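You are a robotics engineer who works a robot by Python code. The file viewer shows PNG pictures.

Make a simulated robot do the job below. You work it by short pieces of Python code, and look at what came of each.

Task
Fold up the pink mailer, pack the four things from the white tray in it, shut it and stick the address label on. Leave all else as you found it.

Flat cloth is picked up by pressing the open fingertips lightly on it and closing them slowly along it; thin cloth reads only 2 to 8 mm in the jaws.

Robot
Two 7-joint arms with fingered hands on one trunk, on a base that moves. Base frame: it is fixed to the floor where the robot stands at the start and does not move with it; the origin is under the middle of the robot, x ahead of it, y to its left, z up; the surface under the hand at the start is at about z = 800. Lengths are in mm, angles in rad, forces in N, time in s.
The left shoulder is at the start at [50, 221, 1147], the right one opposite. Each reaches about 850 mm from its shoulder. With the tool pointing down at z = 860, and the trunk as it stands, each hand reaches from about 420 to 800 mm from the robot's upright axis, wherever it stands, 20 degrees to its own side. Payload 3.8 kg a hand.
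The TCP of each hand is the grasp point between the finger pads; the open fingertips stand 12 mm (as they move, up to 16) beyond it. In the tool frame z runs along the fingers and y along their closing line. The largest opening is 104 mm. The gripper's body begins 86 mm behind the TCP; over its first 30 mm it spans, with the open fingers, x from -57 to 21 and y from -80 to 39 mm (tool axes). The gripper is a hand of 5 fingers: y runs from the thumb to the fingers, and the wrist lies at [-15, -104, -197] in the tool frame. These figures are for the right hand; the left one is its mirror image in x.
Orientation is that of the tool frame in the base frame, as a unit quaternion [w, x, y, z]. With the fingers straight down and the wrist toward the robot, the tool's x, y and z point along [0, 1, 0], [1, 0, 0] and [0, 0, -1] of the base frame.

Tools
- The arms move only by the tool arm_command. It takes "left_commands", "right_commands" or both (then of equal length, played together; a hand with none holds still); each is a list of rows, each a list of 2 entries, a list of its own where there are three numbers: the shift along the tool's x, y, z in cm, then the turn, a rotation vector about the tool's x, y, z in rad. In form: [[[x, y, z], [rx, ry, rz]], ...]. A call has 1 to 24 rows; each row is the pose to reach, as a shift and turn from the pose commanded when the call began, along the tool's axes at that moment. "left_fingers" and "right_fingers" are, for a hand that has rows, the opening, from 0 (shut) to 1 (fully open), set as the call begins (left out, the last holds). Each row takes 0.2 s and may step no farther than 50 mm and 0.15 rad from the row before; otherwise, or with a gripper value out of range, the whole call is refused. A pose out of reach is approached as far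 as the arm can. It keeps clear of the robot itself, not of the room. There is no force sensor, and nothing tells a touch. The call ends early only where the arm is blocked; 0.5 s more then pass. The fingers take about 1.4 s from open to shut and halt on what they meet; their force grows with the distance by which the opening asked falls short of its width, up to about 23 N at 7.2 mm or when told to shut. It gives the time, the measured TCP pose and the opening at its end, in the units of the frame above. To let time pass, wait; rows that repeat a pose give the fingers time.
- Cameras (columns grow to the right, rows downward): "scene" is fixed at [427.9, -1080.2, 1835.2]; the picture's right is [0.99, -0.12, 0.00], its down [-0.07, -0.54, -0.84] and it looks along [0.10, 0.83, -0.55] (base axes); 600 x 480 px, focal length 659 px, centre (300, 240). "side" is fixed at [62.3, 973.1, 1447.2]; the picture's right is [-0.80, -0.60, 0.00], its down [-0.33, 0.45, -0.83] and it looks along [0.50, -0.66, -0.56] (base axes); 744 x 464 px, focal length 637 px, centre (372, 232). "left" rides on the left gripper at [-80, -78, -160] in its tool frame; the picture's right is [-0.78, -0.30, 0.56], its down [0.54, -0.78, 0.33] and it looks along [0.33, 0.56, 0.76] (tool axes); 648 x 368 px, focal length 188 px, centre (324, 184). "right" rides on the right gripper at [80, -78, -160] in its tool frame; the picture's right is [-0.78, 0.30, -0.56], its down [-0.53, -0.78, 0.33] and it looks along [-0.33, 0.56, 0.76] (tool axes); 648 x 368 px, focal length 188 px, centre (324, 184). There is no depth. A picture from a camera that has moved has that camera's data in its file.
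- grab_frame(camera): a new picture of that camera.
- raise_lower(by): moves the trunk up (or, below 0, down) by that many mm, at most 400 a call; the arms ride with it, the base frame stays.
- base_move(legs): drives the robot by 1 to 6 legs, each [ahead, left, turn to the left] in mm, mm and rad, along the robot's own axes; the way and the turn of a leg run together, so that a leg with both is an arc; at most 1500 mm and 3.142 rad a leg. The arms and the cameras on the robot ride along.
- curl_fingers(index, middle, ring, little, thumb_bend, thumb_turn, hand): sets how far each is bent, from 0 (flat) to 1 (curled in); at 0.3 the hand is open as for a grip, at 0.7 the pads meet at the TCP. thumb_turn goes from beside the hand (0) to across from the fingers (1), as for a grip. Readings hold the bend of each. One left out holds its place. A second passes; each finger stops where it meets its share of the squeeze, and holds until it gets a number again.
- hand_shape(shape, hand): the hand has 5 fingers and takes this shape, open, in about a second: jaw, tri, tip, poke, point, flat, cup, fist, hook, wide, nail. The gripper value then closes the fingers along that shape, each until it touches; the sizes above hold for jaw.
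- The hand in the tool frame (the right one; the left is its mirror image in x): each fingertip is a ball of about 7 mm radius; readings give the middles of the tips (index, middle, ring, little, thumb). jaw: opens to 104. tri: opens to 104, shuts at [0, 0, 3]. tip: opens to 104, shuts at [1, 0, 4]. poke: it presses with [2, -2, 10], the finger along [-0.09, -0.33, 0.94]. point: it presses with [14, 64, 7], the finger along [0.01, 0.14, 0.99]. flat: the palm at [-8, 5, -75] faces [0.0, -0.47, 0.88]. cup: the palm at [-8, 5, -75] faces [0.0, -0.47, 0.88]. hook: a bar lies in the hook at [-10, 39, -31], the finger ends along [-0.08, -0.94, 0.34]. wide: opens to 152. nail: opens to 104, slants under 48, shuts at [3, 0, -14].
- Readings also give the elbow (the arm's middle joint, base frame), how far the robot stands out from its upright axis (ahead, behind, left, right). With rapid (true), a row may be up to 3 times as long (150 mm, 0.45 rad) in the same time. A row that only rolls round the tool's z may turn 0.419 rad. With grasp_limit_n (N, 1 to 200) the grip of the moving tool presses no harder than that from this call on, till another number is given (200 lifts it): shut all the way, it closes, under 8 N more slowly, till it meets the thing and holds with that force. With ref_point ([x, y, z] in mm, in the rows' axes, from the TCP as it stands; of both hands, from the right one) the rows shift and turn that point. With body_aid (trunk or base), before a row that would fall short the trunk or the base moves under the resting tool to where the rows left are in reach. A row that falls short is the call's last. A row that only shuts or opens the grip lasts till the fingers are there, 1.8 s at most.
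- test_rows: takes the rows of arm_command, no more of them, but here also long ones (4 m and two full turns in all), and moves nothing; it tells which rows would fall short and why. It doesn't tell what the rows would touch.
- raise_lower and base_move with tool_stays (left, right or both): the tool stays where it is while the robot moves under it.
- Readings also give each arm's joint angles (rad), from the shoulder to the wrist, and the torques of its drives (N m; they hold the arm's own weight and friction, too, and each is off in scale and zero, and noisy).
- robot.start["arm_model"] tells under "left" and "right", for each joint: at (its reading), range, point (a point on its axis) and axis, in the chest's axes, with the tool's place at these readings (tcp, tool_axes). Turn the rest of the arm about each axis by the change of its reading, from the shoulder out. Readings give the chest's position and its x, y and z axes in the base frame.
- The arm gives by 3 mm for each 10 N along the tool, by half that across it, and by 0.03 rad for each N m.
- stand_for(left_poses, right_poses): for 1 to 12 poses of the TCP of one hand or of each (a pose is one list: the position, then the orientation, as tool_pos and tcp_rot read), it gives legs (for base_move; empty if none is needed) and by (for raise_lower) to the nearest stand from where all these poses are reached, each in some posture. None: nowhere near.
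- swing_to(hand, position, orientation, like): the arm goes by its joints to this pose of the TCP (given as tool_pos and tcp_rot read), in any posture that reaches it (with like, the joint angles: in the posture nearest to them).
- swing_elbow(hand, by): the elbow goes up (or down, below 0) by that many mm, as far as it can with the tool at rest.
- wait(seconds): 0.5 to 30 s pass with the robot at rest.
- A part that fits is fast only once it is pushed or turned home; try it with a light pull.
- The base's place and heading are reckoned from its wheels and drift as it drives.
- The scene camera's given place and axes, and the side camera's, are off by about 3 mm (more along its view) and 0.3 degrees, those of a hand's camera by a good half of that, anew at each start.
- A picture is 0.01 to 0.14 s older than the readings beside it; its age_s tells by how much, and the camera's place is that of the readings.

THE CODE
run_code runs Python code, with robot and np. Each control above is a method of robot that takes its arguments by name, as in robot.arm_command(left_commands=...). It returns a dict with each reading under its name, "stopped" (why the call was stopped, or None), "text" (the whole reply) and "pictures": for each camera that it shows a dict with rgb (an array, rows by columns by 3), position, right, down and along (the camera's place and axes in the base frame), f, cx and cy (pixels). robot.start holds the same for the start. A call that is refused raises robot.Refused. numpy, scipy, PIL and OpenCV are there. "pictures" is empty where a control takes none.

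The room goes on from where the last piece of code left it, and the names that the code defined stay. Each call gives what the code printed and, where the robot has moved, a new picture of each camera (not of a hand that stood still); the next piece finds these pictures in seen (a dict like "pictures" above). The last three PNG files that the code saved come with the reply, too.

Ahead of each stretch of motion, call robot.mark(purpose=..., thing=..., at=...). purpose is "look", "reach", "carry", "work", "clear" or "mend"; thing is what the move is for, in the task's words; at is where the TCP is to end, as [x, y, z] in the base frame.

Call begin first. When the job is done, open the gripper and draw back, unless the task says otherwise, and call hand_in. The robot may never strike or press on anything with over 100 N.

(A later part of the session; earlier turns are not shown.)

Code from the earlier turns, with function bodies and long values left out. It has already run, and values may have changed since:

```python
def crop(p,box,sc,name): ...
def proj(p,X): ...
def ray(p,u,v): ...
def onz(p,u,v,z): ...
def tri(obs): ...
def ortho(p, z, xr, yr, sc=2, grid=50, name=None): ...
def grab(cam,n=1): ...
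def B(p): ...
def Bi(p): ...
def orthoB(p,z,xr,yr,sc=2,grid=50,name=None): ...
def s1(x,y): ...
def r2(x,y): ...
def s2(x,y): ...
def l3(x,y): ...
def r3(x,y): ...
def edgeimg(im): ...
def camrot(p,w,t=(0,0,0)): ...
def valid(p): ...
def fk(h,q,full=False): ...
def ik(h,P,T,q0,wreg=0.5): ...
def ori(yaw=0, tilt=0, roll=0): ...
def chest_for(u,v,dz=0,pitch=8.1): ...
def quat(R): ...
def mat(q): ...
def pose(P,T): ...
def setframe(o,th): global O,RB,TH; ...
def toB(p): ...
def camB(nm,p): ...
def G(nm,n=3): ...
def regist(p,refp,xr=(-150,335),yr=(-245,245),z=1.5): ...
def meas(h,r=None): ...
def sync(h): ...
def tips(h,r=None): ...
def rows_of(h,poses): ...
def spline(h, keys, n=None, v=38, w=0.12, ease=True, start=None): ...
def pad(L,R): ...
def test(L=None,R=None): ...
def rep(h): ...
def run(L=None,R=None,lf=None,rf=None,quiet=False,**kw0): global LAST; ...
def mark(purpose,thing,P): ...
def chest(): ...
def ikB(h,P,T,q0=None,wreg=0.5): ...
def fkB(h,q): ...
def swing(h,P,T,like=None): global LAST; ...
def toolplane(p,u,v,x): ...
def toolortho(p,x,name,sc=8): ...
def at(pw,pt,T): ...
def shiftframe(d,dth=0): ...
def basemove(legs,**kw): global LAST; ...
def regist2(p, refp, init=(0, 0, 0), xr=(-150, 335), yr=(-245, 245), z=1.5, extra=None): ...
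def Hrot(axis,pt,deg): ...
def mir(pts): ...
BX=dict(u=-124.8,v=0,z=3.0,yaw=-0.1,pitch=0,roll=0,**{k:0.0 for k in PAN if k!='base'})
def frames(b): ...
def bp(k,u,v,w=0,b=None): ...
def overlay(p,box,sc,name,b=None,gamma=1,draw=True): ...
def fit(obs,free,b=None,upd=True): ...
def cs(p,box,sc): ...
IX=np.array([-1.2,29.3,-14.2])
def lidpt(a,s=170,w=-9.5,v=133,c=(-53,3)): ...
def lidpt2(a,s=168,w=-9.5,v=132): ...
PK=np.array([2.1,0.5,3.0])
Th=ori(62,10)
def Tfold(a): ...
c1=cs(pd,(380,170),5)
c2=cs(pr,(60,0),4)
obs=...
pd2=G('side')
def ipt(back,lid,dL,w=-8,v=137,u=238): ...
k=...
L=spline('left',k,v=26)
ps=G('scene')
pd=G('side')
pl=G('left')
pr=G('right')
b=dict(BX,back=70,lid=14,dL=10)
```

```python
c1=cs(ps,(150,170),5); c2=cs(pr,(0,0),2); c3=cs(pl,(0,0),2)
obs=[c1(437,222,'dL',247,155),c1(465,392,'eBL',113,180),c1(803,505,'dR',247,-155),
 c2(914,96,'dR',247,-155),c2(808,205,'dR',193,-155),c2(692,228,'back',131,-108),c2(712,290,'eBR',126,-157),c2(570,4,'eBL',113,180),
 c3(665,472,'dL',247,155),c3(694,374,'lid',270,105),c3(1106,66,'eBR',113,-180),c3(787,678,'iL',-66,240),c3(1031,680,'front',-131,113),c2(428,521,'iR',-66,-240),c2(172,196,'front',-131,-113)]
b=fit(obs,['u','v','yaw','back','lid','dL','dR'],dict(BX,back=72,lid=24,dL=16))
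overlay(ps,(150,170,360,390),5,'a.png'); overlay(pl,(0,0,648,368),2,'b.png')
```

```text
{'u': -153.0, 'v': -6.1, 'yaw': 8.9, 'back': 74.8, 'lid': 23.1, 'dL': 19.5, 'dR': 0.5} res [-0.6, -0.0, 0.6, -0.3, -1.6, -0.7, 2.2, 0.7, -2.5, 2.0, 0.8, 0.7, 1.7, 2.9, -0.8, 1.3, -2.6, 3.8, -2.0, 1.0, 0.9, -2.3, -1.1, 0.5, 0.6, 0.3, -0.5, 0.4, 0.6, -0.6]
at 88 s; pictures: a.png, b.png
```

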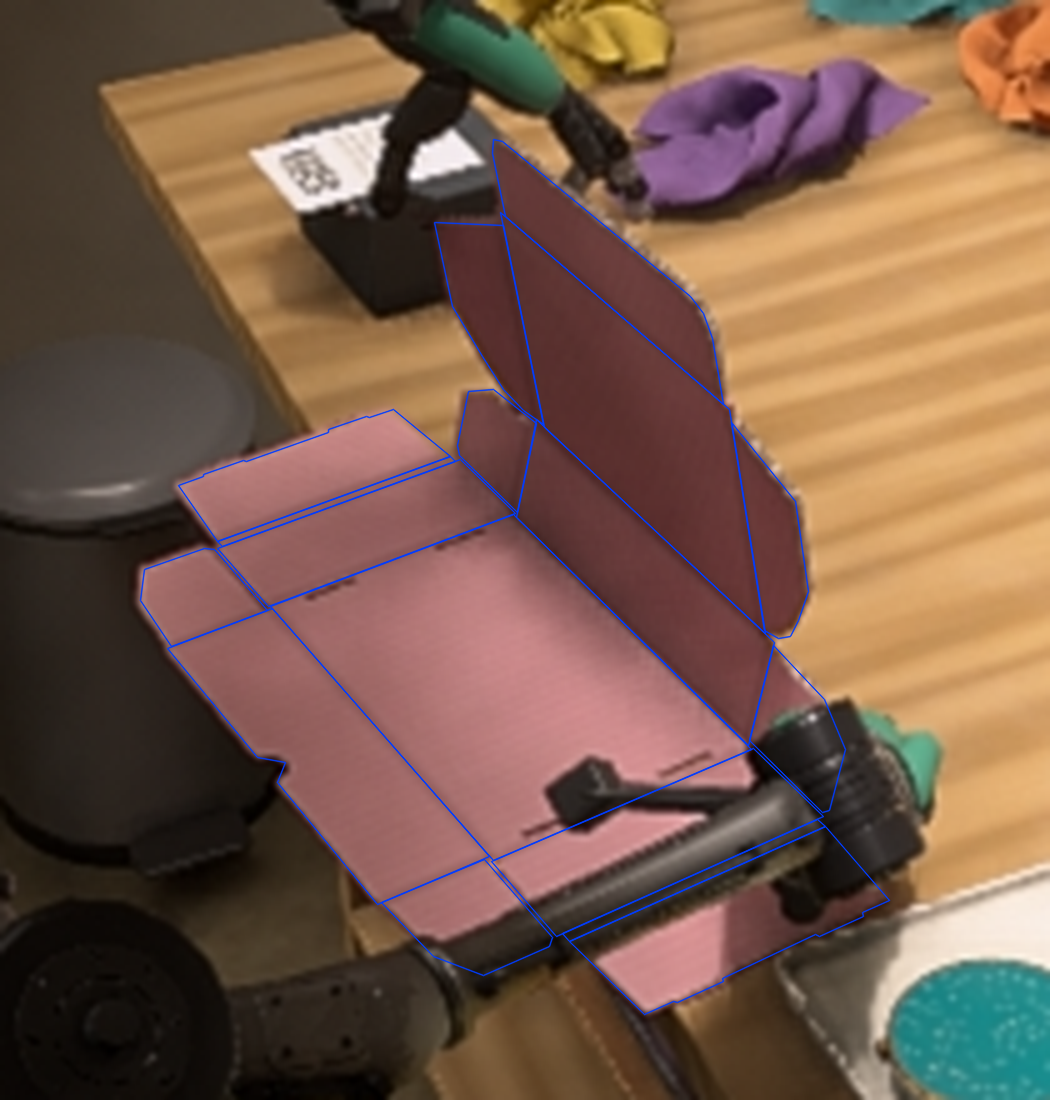

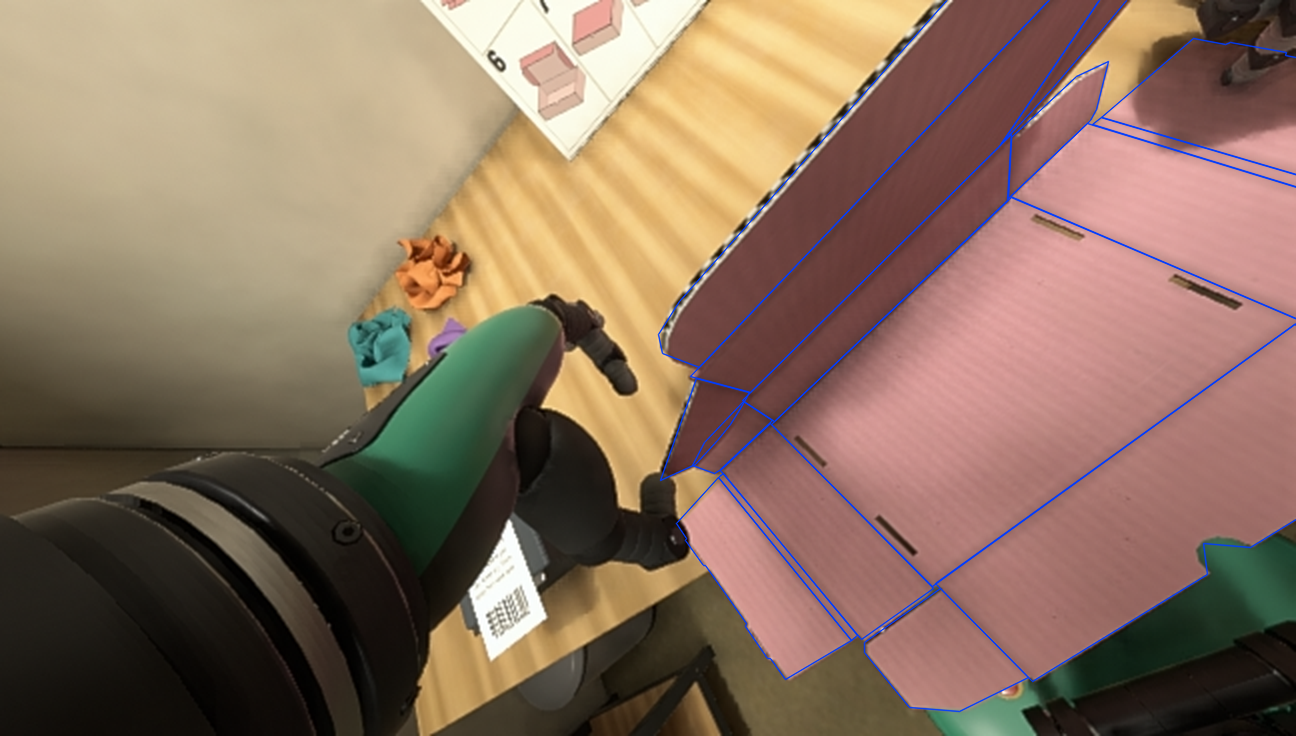

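```python
def W(u,v,z): return bp('base',u,v,z-BX['z'])
def Wi(P):
    x=np.linalg.inv(frames(BX)['base'])@np.r_[P,1]; return x[:3]+[0,0,BX['z']]
TB=np.array([-1.1,-29.9,-15.6])
Tr=ori(88,8)
kR=[at((-93,-221,30),PK,Th),at(W(20,-150,48),PK,ori(75,10)),at(W(12,-66,26),PK,Tr),at(W(12,-60,13),PK,Tr),at(W(12,-60,5.5),PK,Tr)]
Tf=ori(-8,25)
kL=[at((-74,186,176),IX,ori(-6,-8)),at((-170,190,150),IX,ori(-8,5)),at(W(-150,110,55),TB,ori(-8,20)),at(W(-152,55,8),TB,Tf)]
L=spline('left',kL,v=36); R=spline('right',kR,n=len(L),v=20)
print(len(L),len(R)); test(L,R)
for P,T in kL+[at(W(-123,50,-11),TB,Tf)]: print(np.round(ikB('left',P,T)[0],2))
for P,T in kR: print(np.round(ikB('right',P,T)[0],2))
print([ (j['range']) for j in robot.start['arm_model']['left']['joints']] if 'joints' in robot.start['arm_model']['left'] else robot.start['arm_model']['left'])
```

```text
13 13
left hand would fall short: row 7, 8, 9 (row 7: joint 4 at its end (1 is at the shoulder); short by 20.0 mm and 0.035 rad; another posture of the arm reaches the last pose; with body_aid the robot looks for a place from which the rows are in reach)
left fingertips at the last pose, as now bent (base frame): [[347.0, 199.0, 832.0], [402.0, 220.0, 850.0], [392.0, 239.0, 852.0], [369.0, 253.0, 861.0], [294.0, 190.0, 808.0]]
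right fingertips at the last pose, as now bent (base frame): [[492.0, 161.0, 806.0], [506.0, 152.0, 856.0], [522.0, 151.0, 864.0], [535.0, 152.0, 869.0], [491.0, 149.0, 850.0]]
[ 0.9   0.87 -0.82  1.92  0.86 -1.46  0.69]
[ 0.63  1.28 -0.9   2.39  0.56 -1.11  1.04]
[ 0.38  0.92 -1.35  2.41 -0.49 -1.31  1.42]
[ 0.44  0.7  -1.52  2.16 -0.68 -1.34  1.54]
[ 0.45  0.67 -1.47  2.05 -0.65 -1.25  1.55]
[ 0.56  0.84 -0.63  1.46  1.61 -0.96 -1.01]
[ 0.65  0.75 -0.71  1.5   1.59 -1.08 -1.04]
[ 0.73  0.57 -0.84  1.43  1.52 -1.15 -1.11]
[ 0.72  0.55 -0.85  1.4   1.51 -1.13 -1.13]
[ 0.71  0.54 -0.85  1.38  1.51 -1.12 -1.15]
{'at': [0.10437, 1.0732, 0.84963, 2.08637, 1.28229, -1.83975, 0.12619], 'range': [[-1.15192, 2.96706], [-0.40143, 2.56563], [-2.56563, 2.56563], [0.03491, 2.51327], [-2.86234, 2.86234], [-2.00713, 2.00713], [-3.00197, 3.00197]], 'point': [[39.7, 151.9, 0.2], [39.7, 220.9, 0.3], [44.1, 297.9, -41.3], [71.6, 488.2, -116.9], [132.6, 503.3, -27.7], [241.1, 476.2, 165.2], [280.1, 476.1, 126.4]], 'axis': [[0.0, -1.0, -0.0001], [0.9945, 0.0, 0.1045], [-0.0499, -0.8788, 0.4746], [0.8076, -0.315, -0.4985], [-0.4866, 0.1215, -0.8651], [-0.0896, -0.992, -0.0889], [-0.7084, 0.0007, 0.7058]], 'slides': [False, False, False, False, False, False, False], 'tcp': [372.3, 461.0, -15.3], 'tool_axes': [[0.0008, 1.0, -0.0003], [0.99, -0.0007, 0.1411], [0.1411, -0.0004, -0.99]]}
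at 88 s; pictures: scene, side
```

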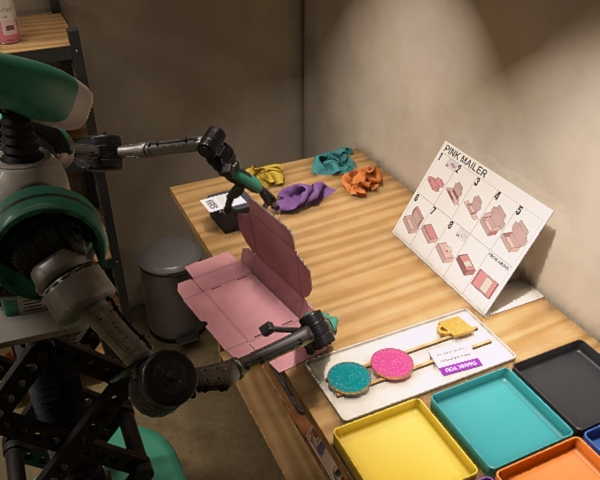

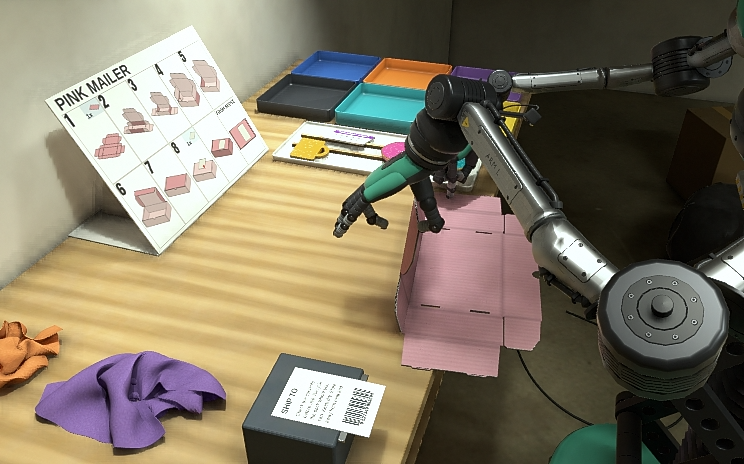

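```python
def ok(L=None,R=None):
    L,R=pad(L,R); kw={}
    def sub(x): return x if len(x)<=24 else [x[int(round(i))] for i in np.linspace(0,len(x)-1,24)]
    if L: kw['left_commands']=rows_of('left',sub(L))
    if R: kw['right_commands']=rows_of('right',sub(R))
    t=robot.test_rows(**kw)['text']
    g='every row is in reach' in t
    if not g: print(t)
    return g
kL=[at((-74,186,176),IX,ori(-6,-8)),at((-155,180,125),IX,ori(-6,-2)),at(W(-118,110,55),TB,ori(-6,12)),at(W(-152,55,10),TB,Tf)]
L=spline('left',kL,v=36); R=spline('right',kR,n=len(L),v=20)
q=None
for P,T in L: q=ikB('left',P,T,q)[0]; print(np.round(q,2),np.round(Wi(P+T@TB)),np.round(Wi(P+T@IX)))
if ok(L,R):
    mark('reach','pink mailer: front wall',kL[-1][0])
    run(L,R,lf=0.42)
    ps=G('scene'); pd=G('side'); pl=G('left'); pr=G('right')
    overlay(ps,(130,170,360,390),5,'a.png')
    overlay(pd,(380,150,640,390),4.5,'b.png')
    overlay(pl,(0,0,648,368),2,'c.png')
```

```text
[ 0.92  0.8  -0.85  1.89  0.83 -1.49  0.72] [ 52. 174. 182.] [108. 159. 172.]
[ 0.89  0.88 -0.82  1.94  0.85 -1.45  0.7 ] [ 49. 193. 185.] [105. 178. 176.]
[ 0.8   0.95 -0.82  2.06  0.8  -1.39  0.77] [ 24. 196. 168.] [ 81. 181. 161.]
[ 0.69  1.05 -0.83  2.19  0.7  -1.31  0.87] [-11. 199. 143.] [ 46. 183. 138.]
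[ 0.59  1.11 -0.86  2.29  0.58 -1.24  0.97] [-38. 198. 123.] [ 20. 183. 120.]
[ 0.51  1.1  -0.9   2.35  0.4  -1.22  1.07] [-60. 185. 105.] [ -2. 170. 106.]
[ 0.45  1.04 -0.97  2.38  0.19 -1.25  1.15] [-81. 162.  88.] [-24. 146.  92.]
[ 0.39  0.94 -1.05  2.38 -0.02 -1.29  1.2 ] [-101.  134.   71.] [-45. 119.  79.]
[ 0.35  0.85 -1.14  2.35 -0.22 -1.31  1.25] [-119.  108.   53.] [-63.  93.  65.]
[ 0.29  0.77 -1.23  2.28 -0.47 -1.28  1.33] [-135.   85.   34.] [-81.  69.  51.]
[ 0.26  0.71 -1.3   2.21 -0.65 -1.26  1.39] [-147.   65.   18.] [-94.  49.  40.]
[ 0.25  0.67 -1.33  2.17 -0.74 -1.25  1.43] [-152.   55.   10.] [-100.   39.   34.]
EXTRA ["left joints allow a turn about the tool's z of: [2.094, -1.396]", "right joints allow a turn about the tool's z of: [3.142, -2.094]"]
left P [-279.5   22.2    7.7] err [-1.4  1.  -0.8] rot [-0.008  0.002 -0.009] w 43.7 elbow [-534.  381.  182.]
   q [0.223, 0.681, -1.312, 2.169, -0.75, -1.229, 1.428] tau [5.81, 0.68, 2.24, 7.21, -1.36, 0.29, 0.1]
   tips tool [[-0.7, 29.4, -14.2], [9.6, -4.0, -46.6], [24.4, -6.1, -55.4], [35.9, -8.7, -60.7], [-1.1, -29.9, -15.6]]
   index [-259.2   18.7   33. ] thumb [-313.    26.2    9.2]
right P [-132.2  -65.    11.8] err [-2.3 -0.5  3.4] rot [ 0.001 -0.004  0.002] w 0.0 elbow [-407. -354.  226.]
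   q [0.712, 0.555, -0.853, 1.408, 1.513, -1.121, -1.134] tau [12.79, 2.9, 5.99, 3.0, -0.05, 0.39, 0.02]
   tips tool [[1.4, -1.0, 2.4], [-9.2, -3.7, -47.3], [-25.1, -7.5, -56.3], [-37.6, -8.5, -60.9], [6.4, -3.0, -41.1]]
   index [-133.6  -65.6    9.3] thumb [-139.   -73.5   52. ]
at 91 s; pictures: scene, right, left, side, a.png, b.png, c.png
```

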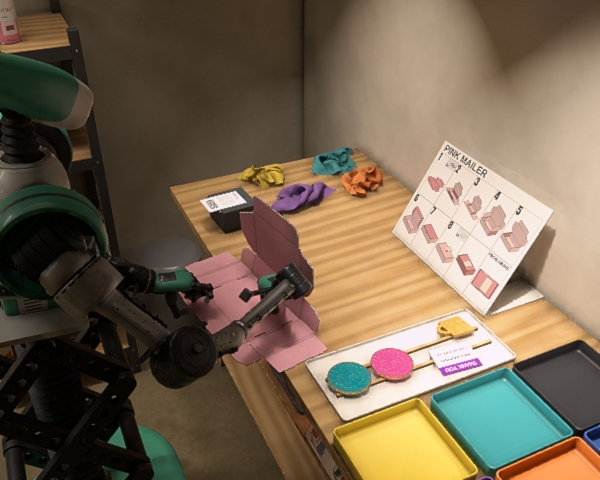

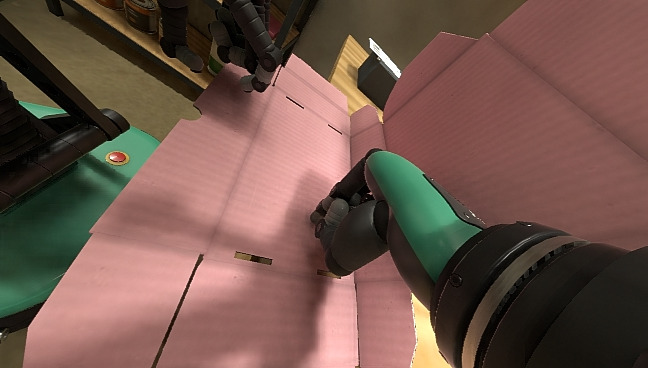

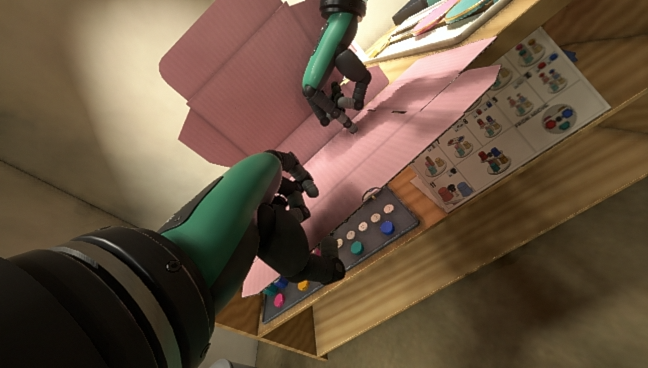

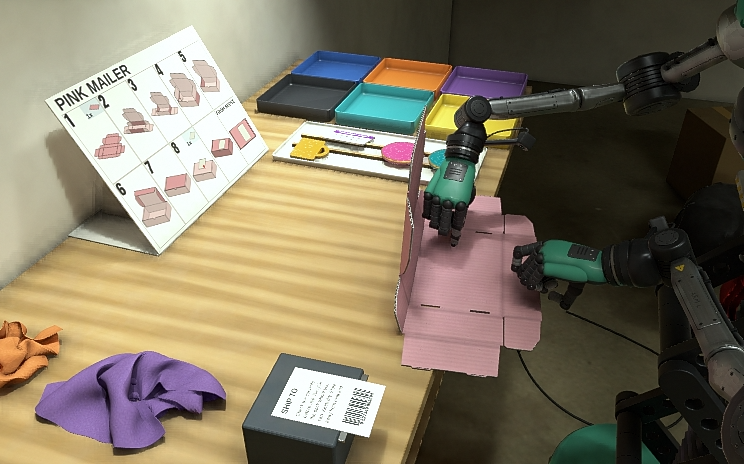

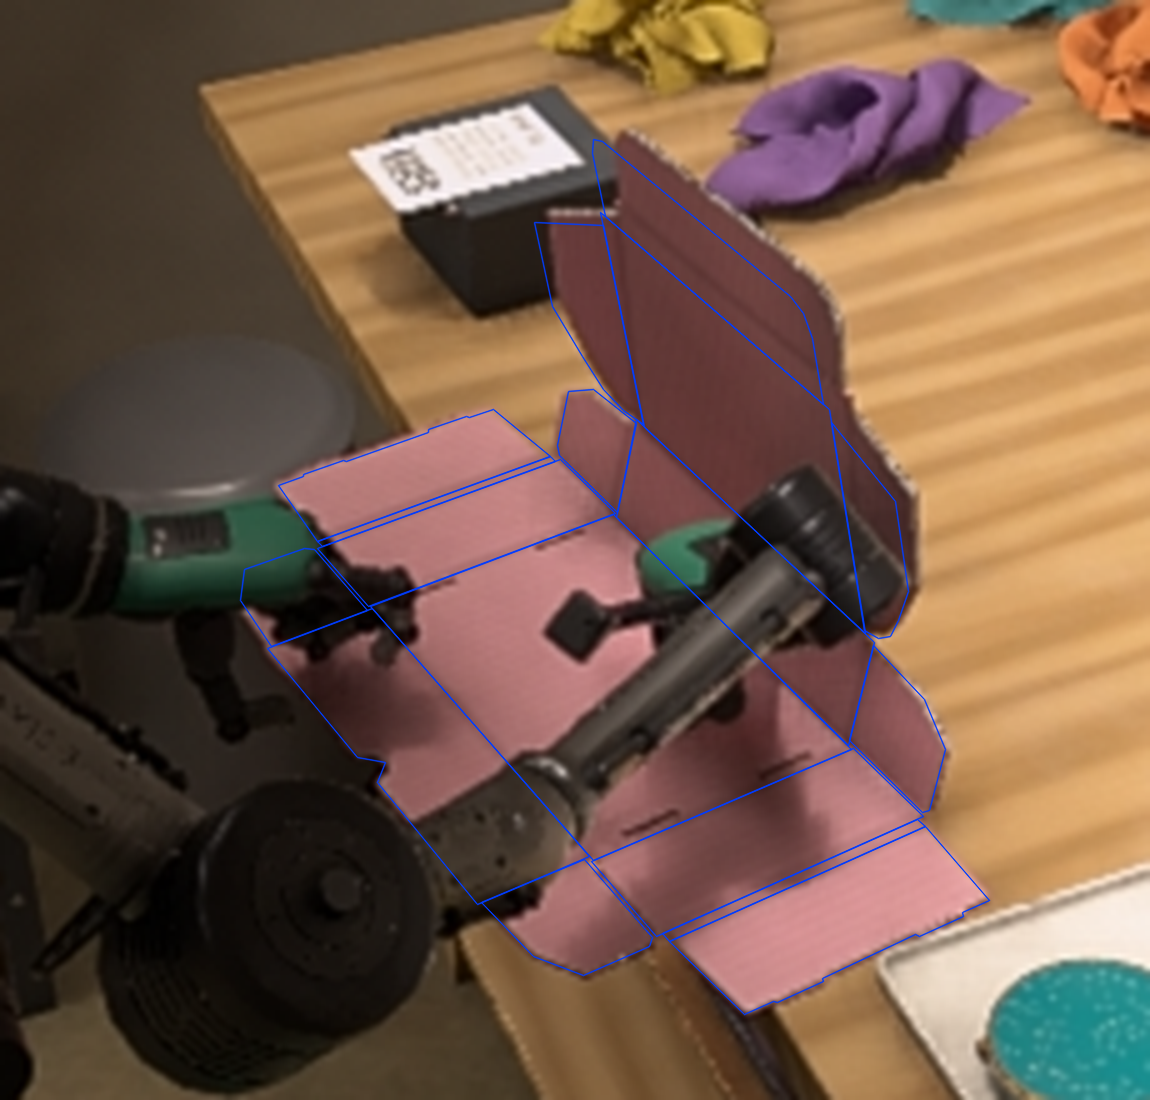

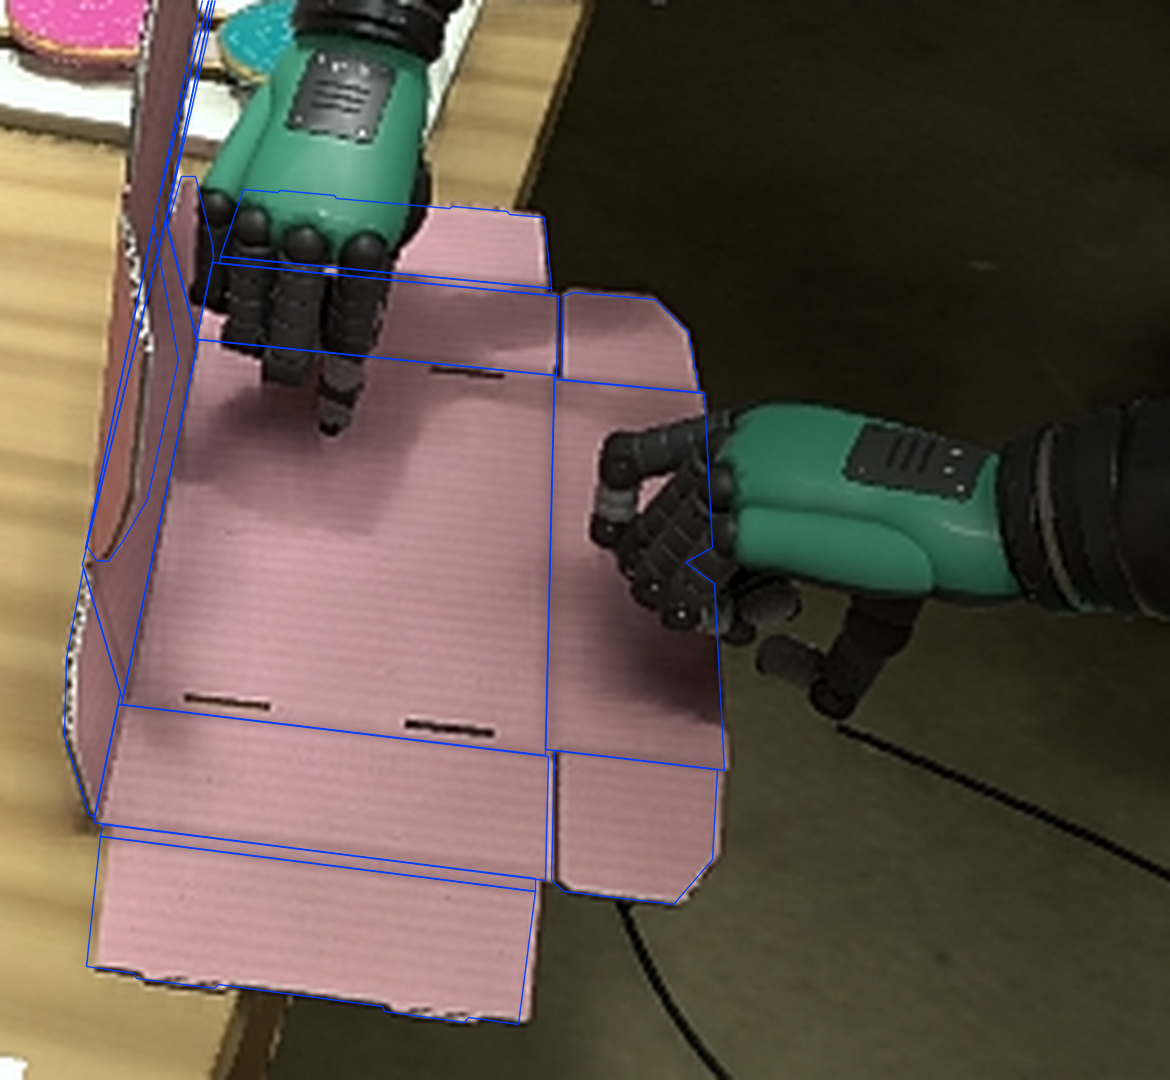

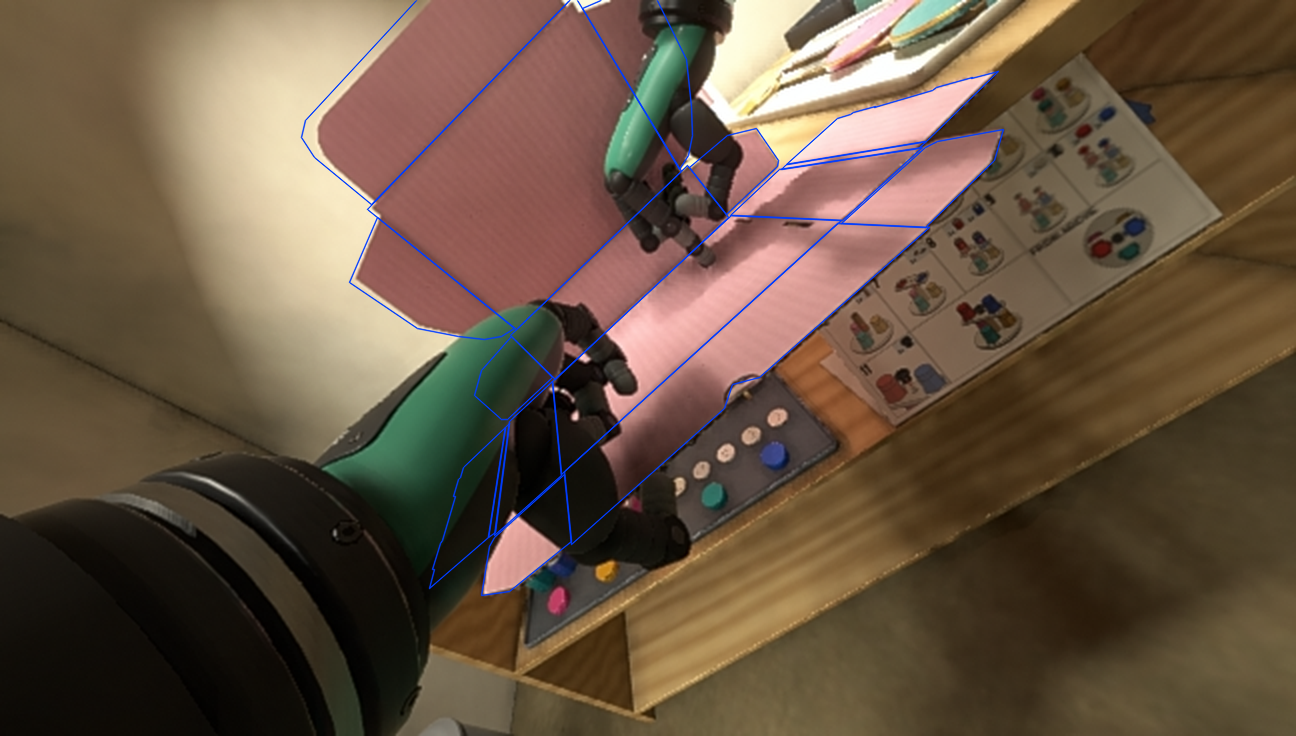

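```python
def fpt(a,r,v,w=-10.5): return bp('front',-72-r,v,w,dict(BX,front=a))
kL=[at(W(-143,52,-9),TB,Tf),at(W(-124,50,-11),TB,Tf)]
L1=spline('left',kL,v=13)
k2=[at(fpt(a,r,50),TB,ori(-8,t)) for a,r,t in [(10,51,25),(30,51,25),(50,50,25),(70,49,24),(90,48,22),(110,47,20),(125,46,18),(139,46,16)]]
L2=spline('left',k2,v=14,start=L1[-1])
L=L1+L2; print(len(L1),len(L2))
if ok(L):
    mark('work','pink mailer: fold the front wall up',k2[-1][0])
    run(L)
    ps=G('scene'); pd=G('side'); pl=G('left'); pr=G('right')
    b=dict(BX,front=136)
    overlay(pr,(0,0,648,368),2,'a.png',b)
    overlay(pd,(380,150,640,390),4.5,'b.png',b)
    overlay(pl,(0,0,648,368),2,'c.png',b)
```

```text
5 11
EXTRA ["left joints allow a turn about the tool's z of: [4.538, -1.571]"]
left P [-171.6   34.    34.6] err [-0.1  1.   0.3] rot [-0.002 -0.001 -0.01 ] w 43.8 elbow [-468.  368.  195.]
   q [0.471, 0.621, -1.115, 2.058, -0.192, -1.189, 1.155] tau [11.5, -0.84, 4.45, 6.1, -1.7, 0.61, 0.21]
   tips tool [[-0.7, 29.4, -14.2], [9.6, -4.0, -46.6], [24.4, -6.1, -55.4], [35.9, -8.7, -60.7], [-0.7, -28.5, -14.4]]
   index [-147.7   29.7   56.4] thumb [-202.7   38.    40.6]
at 95 s; pictures: scene, left, side, a.png, b.png, c.png
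```

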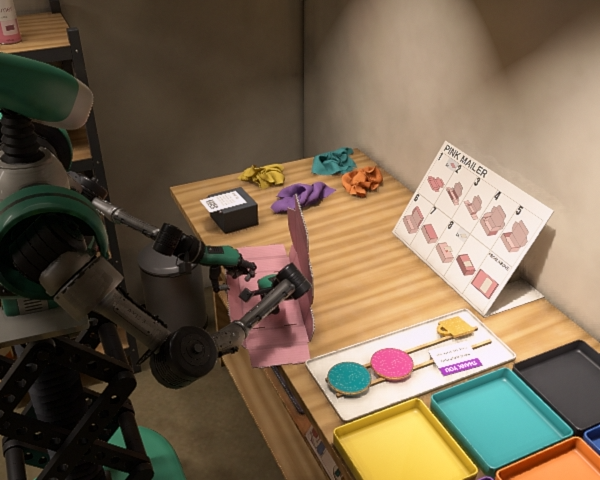

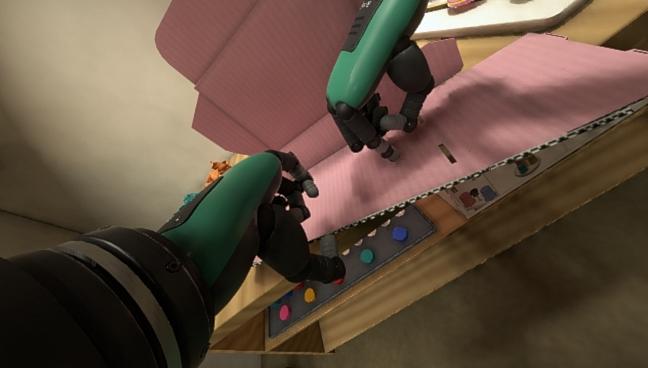

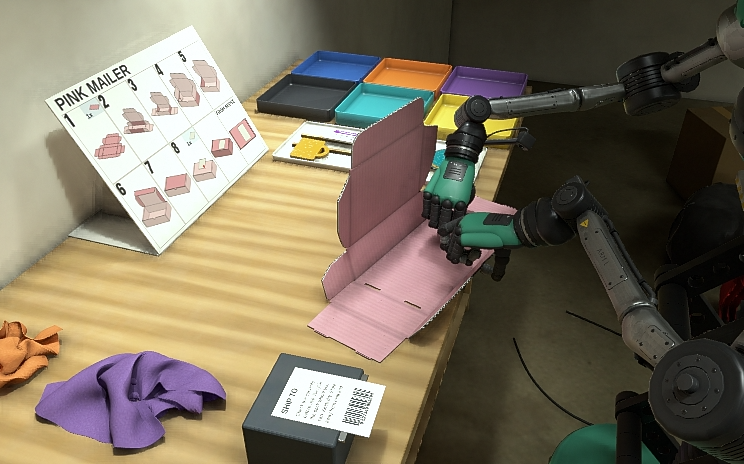

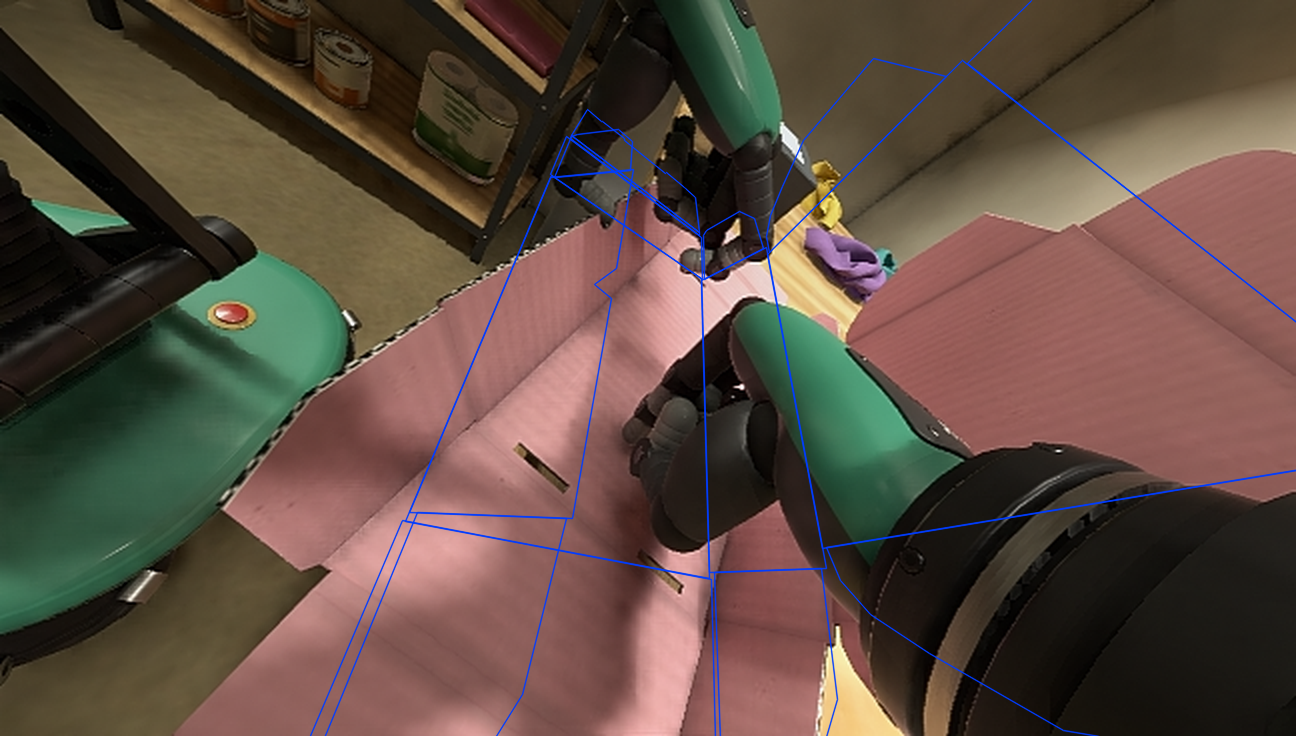

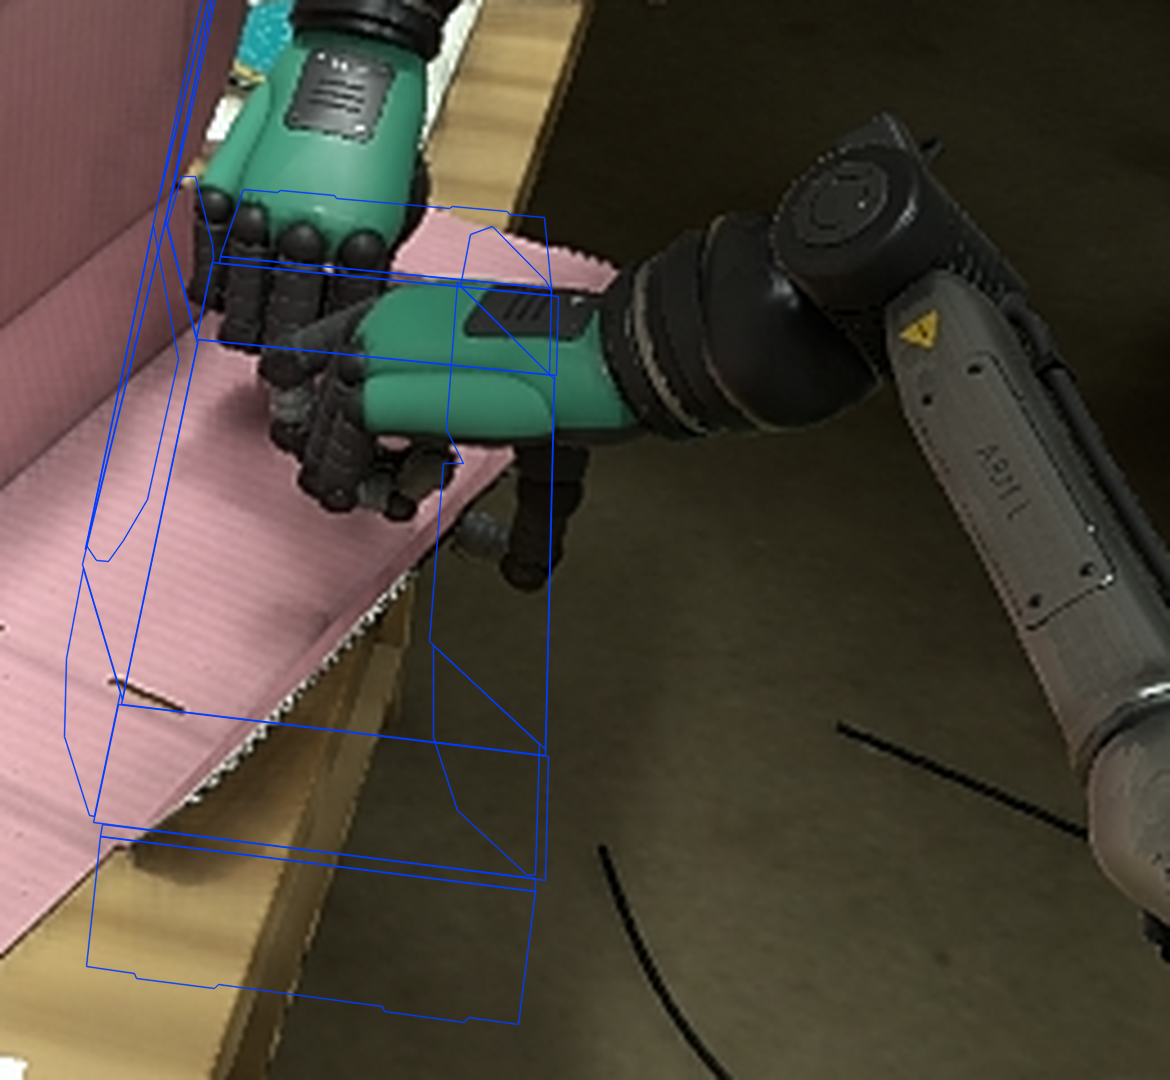

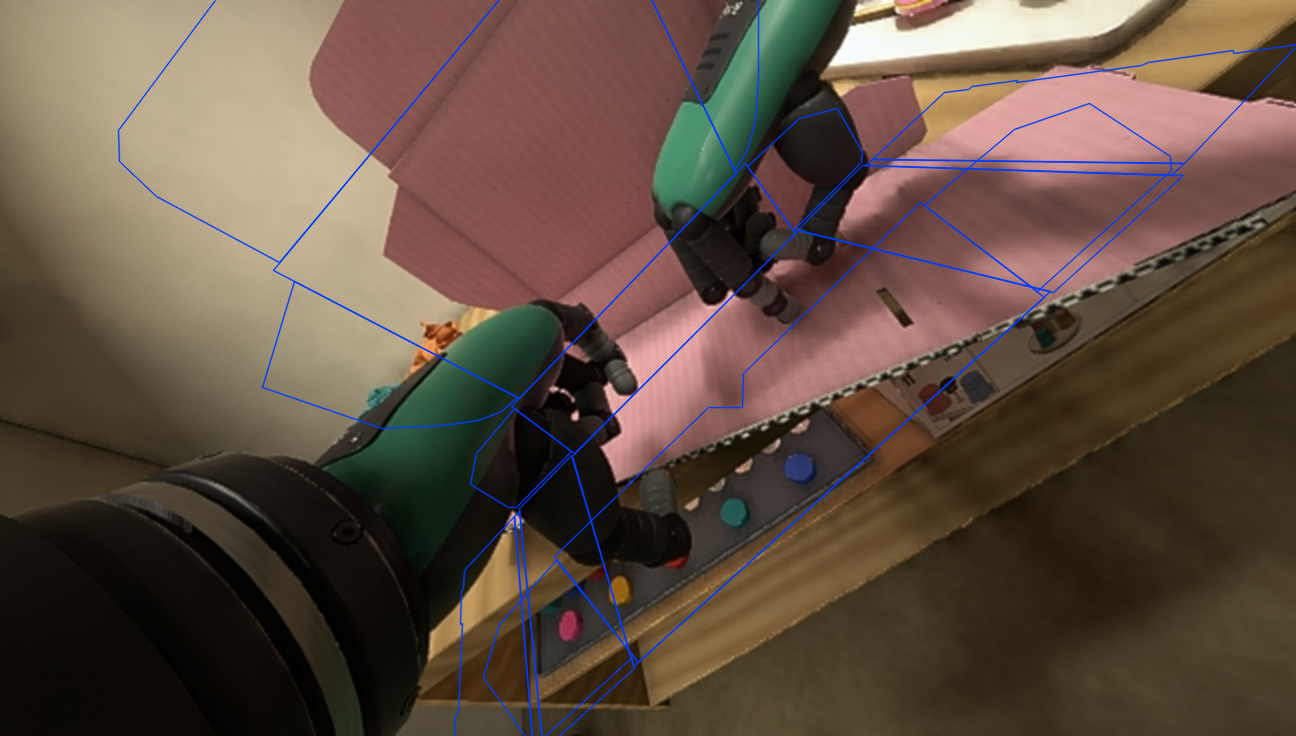

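```python
overlay(pd,(290,80,540,380),4,'a.png',draw=False,gamma=0.85)
overlay(ps,(200,180,340,380),6,'b.png',draw=False,gamma=0.85)
rep('right')
```

```text
right P [-131.   -63.9   12.8] err [-1.2  0.6  4.4] rot [ 0.003 -0.008 -0.002] w 0.0 elbow [-407. -354.  226.]
   q [0.712, 0.555, -0.852, 1.408, 1.511, -1.119, -1.134] tau [11.77, 2.4, 4.14, 3.76, 0.18, -0.25, 0.24]
   tips tool [[2.4, 1.6, 3.3], [-9.2, -3.7, -47.3], [-25.1, -7.5, -56.3], [-37.6, -8.5, -60.9], [6.4, -3.0, -41.1]]
   index [-133.3  -61.8    9.7] thumb [-138.   -72.5   53. ]
at 95 s; pictures: a.png, b.png
```

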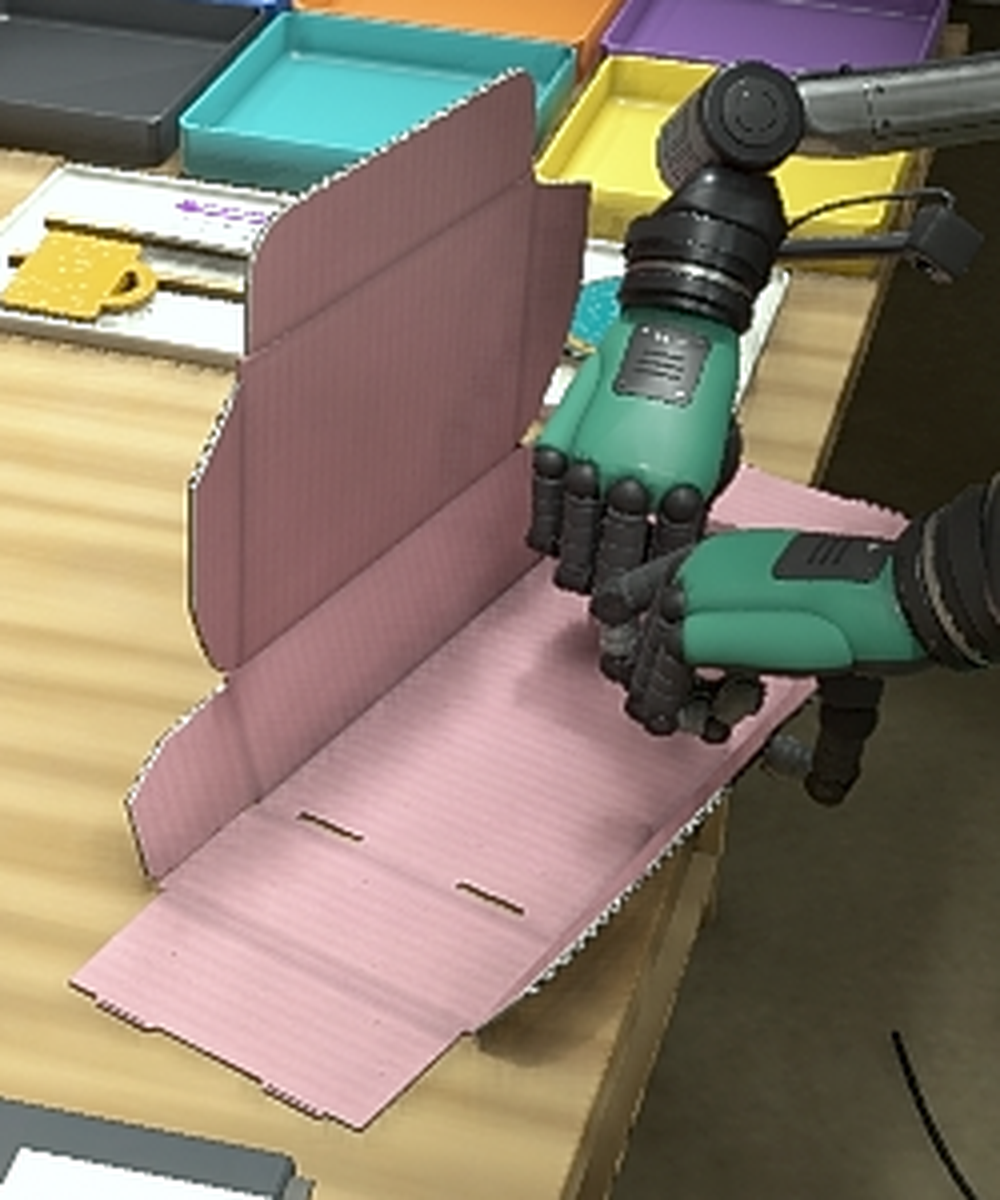

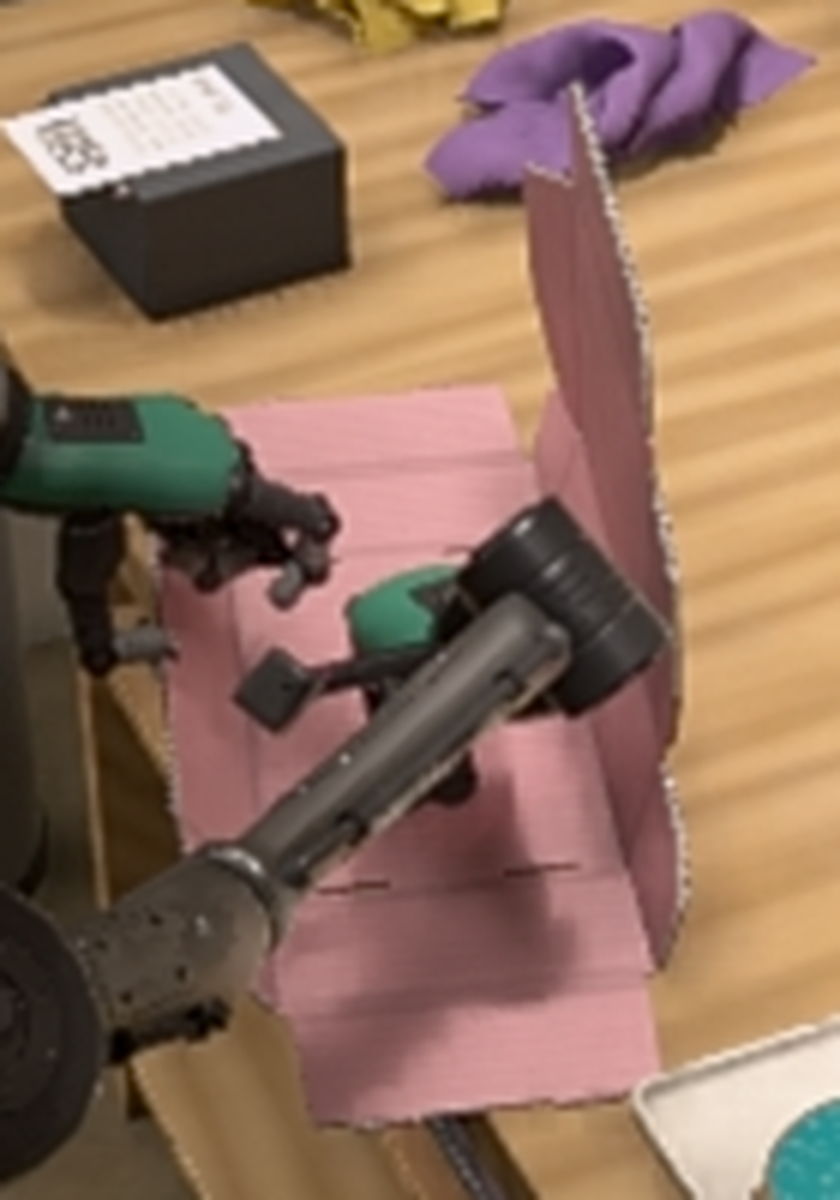

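```python
c1=cs(pd,(290,80),4); c2=cs(ps,(200,180),6); c3=cs(pr,(0,0),2); c4=cs(pl,(0,0),2)
obs=[c1(70,982,'iL',66,240),c1(360,1128,'iL',-66,240),c1(190,487,'dL',247,155),c1(587,185,'dR',247,-155),c1(128,800,'eBL',113,180),c1(747,465,'iR',66,-240),
 c2(500,387,'iL',66,240),c2(312,1122,'iR',-66,-240),c2(662,1100,'iR',66,-240),c2(527,168,'dL',247,155),
 c3(222,505,'eFR',-113,-180),c3(305,397,'eFR',-126,-157),c3(440,303,'front',-131,-113),c3(302,570,'eFR',-79,-180),c3(987,213,'dL',247,155),c3(1078,225,'lid',270,105),
 c4(385,255,'dL',247,155),c4(1055,67,'iR',66,-240)]
b=fit(obs,['u','v','yaw','back','lid','dL','dR','front'],dict(BX,front=55,yaw=-25,u=-120,v=-5))
overlay(pd,(290,80,540,380),4,'a.png'); overlay(pr,(0,0,648,368),2,'b.png'); overlay(pl,(0,0,648,368),2,'c.png')
print('R tip',np.round(Wi(tips('right')[0]),1),'L thumb',np.round(Wi(tips('left')[4]),1),'L index',np.round(Wi(tips('left')[0]),1))
```

```text
{'u': -101.2, 'v': -0.7, 'yaw': -16.3, 'back': 72.8, 'lid': 20.6, 'dL': 16.6, 'dR': -4.1, 'front': 56.3} res [-1.1, 0.2, -1.3, 1.3, 0.3, 0.9, 0.3, -0.9, -0.6, 0.4, -14.2, -3.6, 0.2, -0.2, -1.4, 0.7, -1.0, -1.8, -0.6, -0.4, -0.2, -0.1, -0.8, 0.8, 1.2, -0.9, -1.9, -1.4, 1.0, 1.5, -1.3, 1.1, -3.0, 0.2, 3.0, -0.4]
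R tip [-13.7 -67.6   9.7] L thumb [-108.3    8.6   40.6] L index [-53.1  16.1  56.4]
at 95 s; pictures: a.png, b.png, c.png
```

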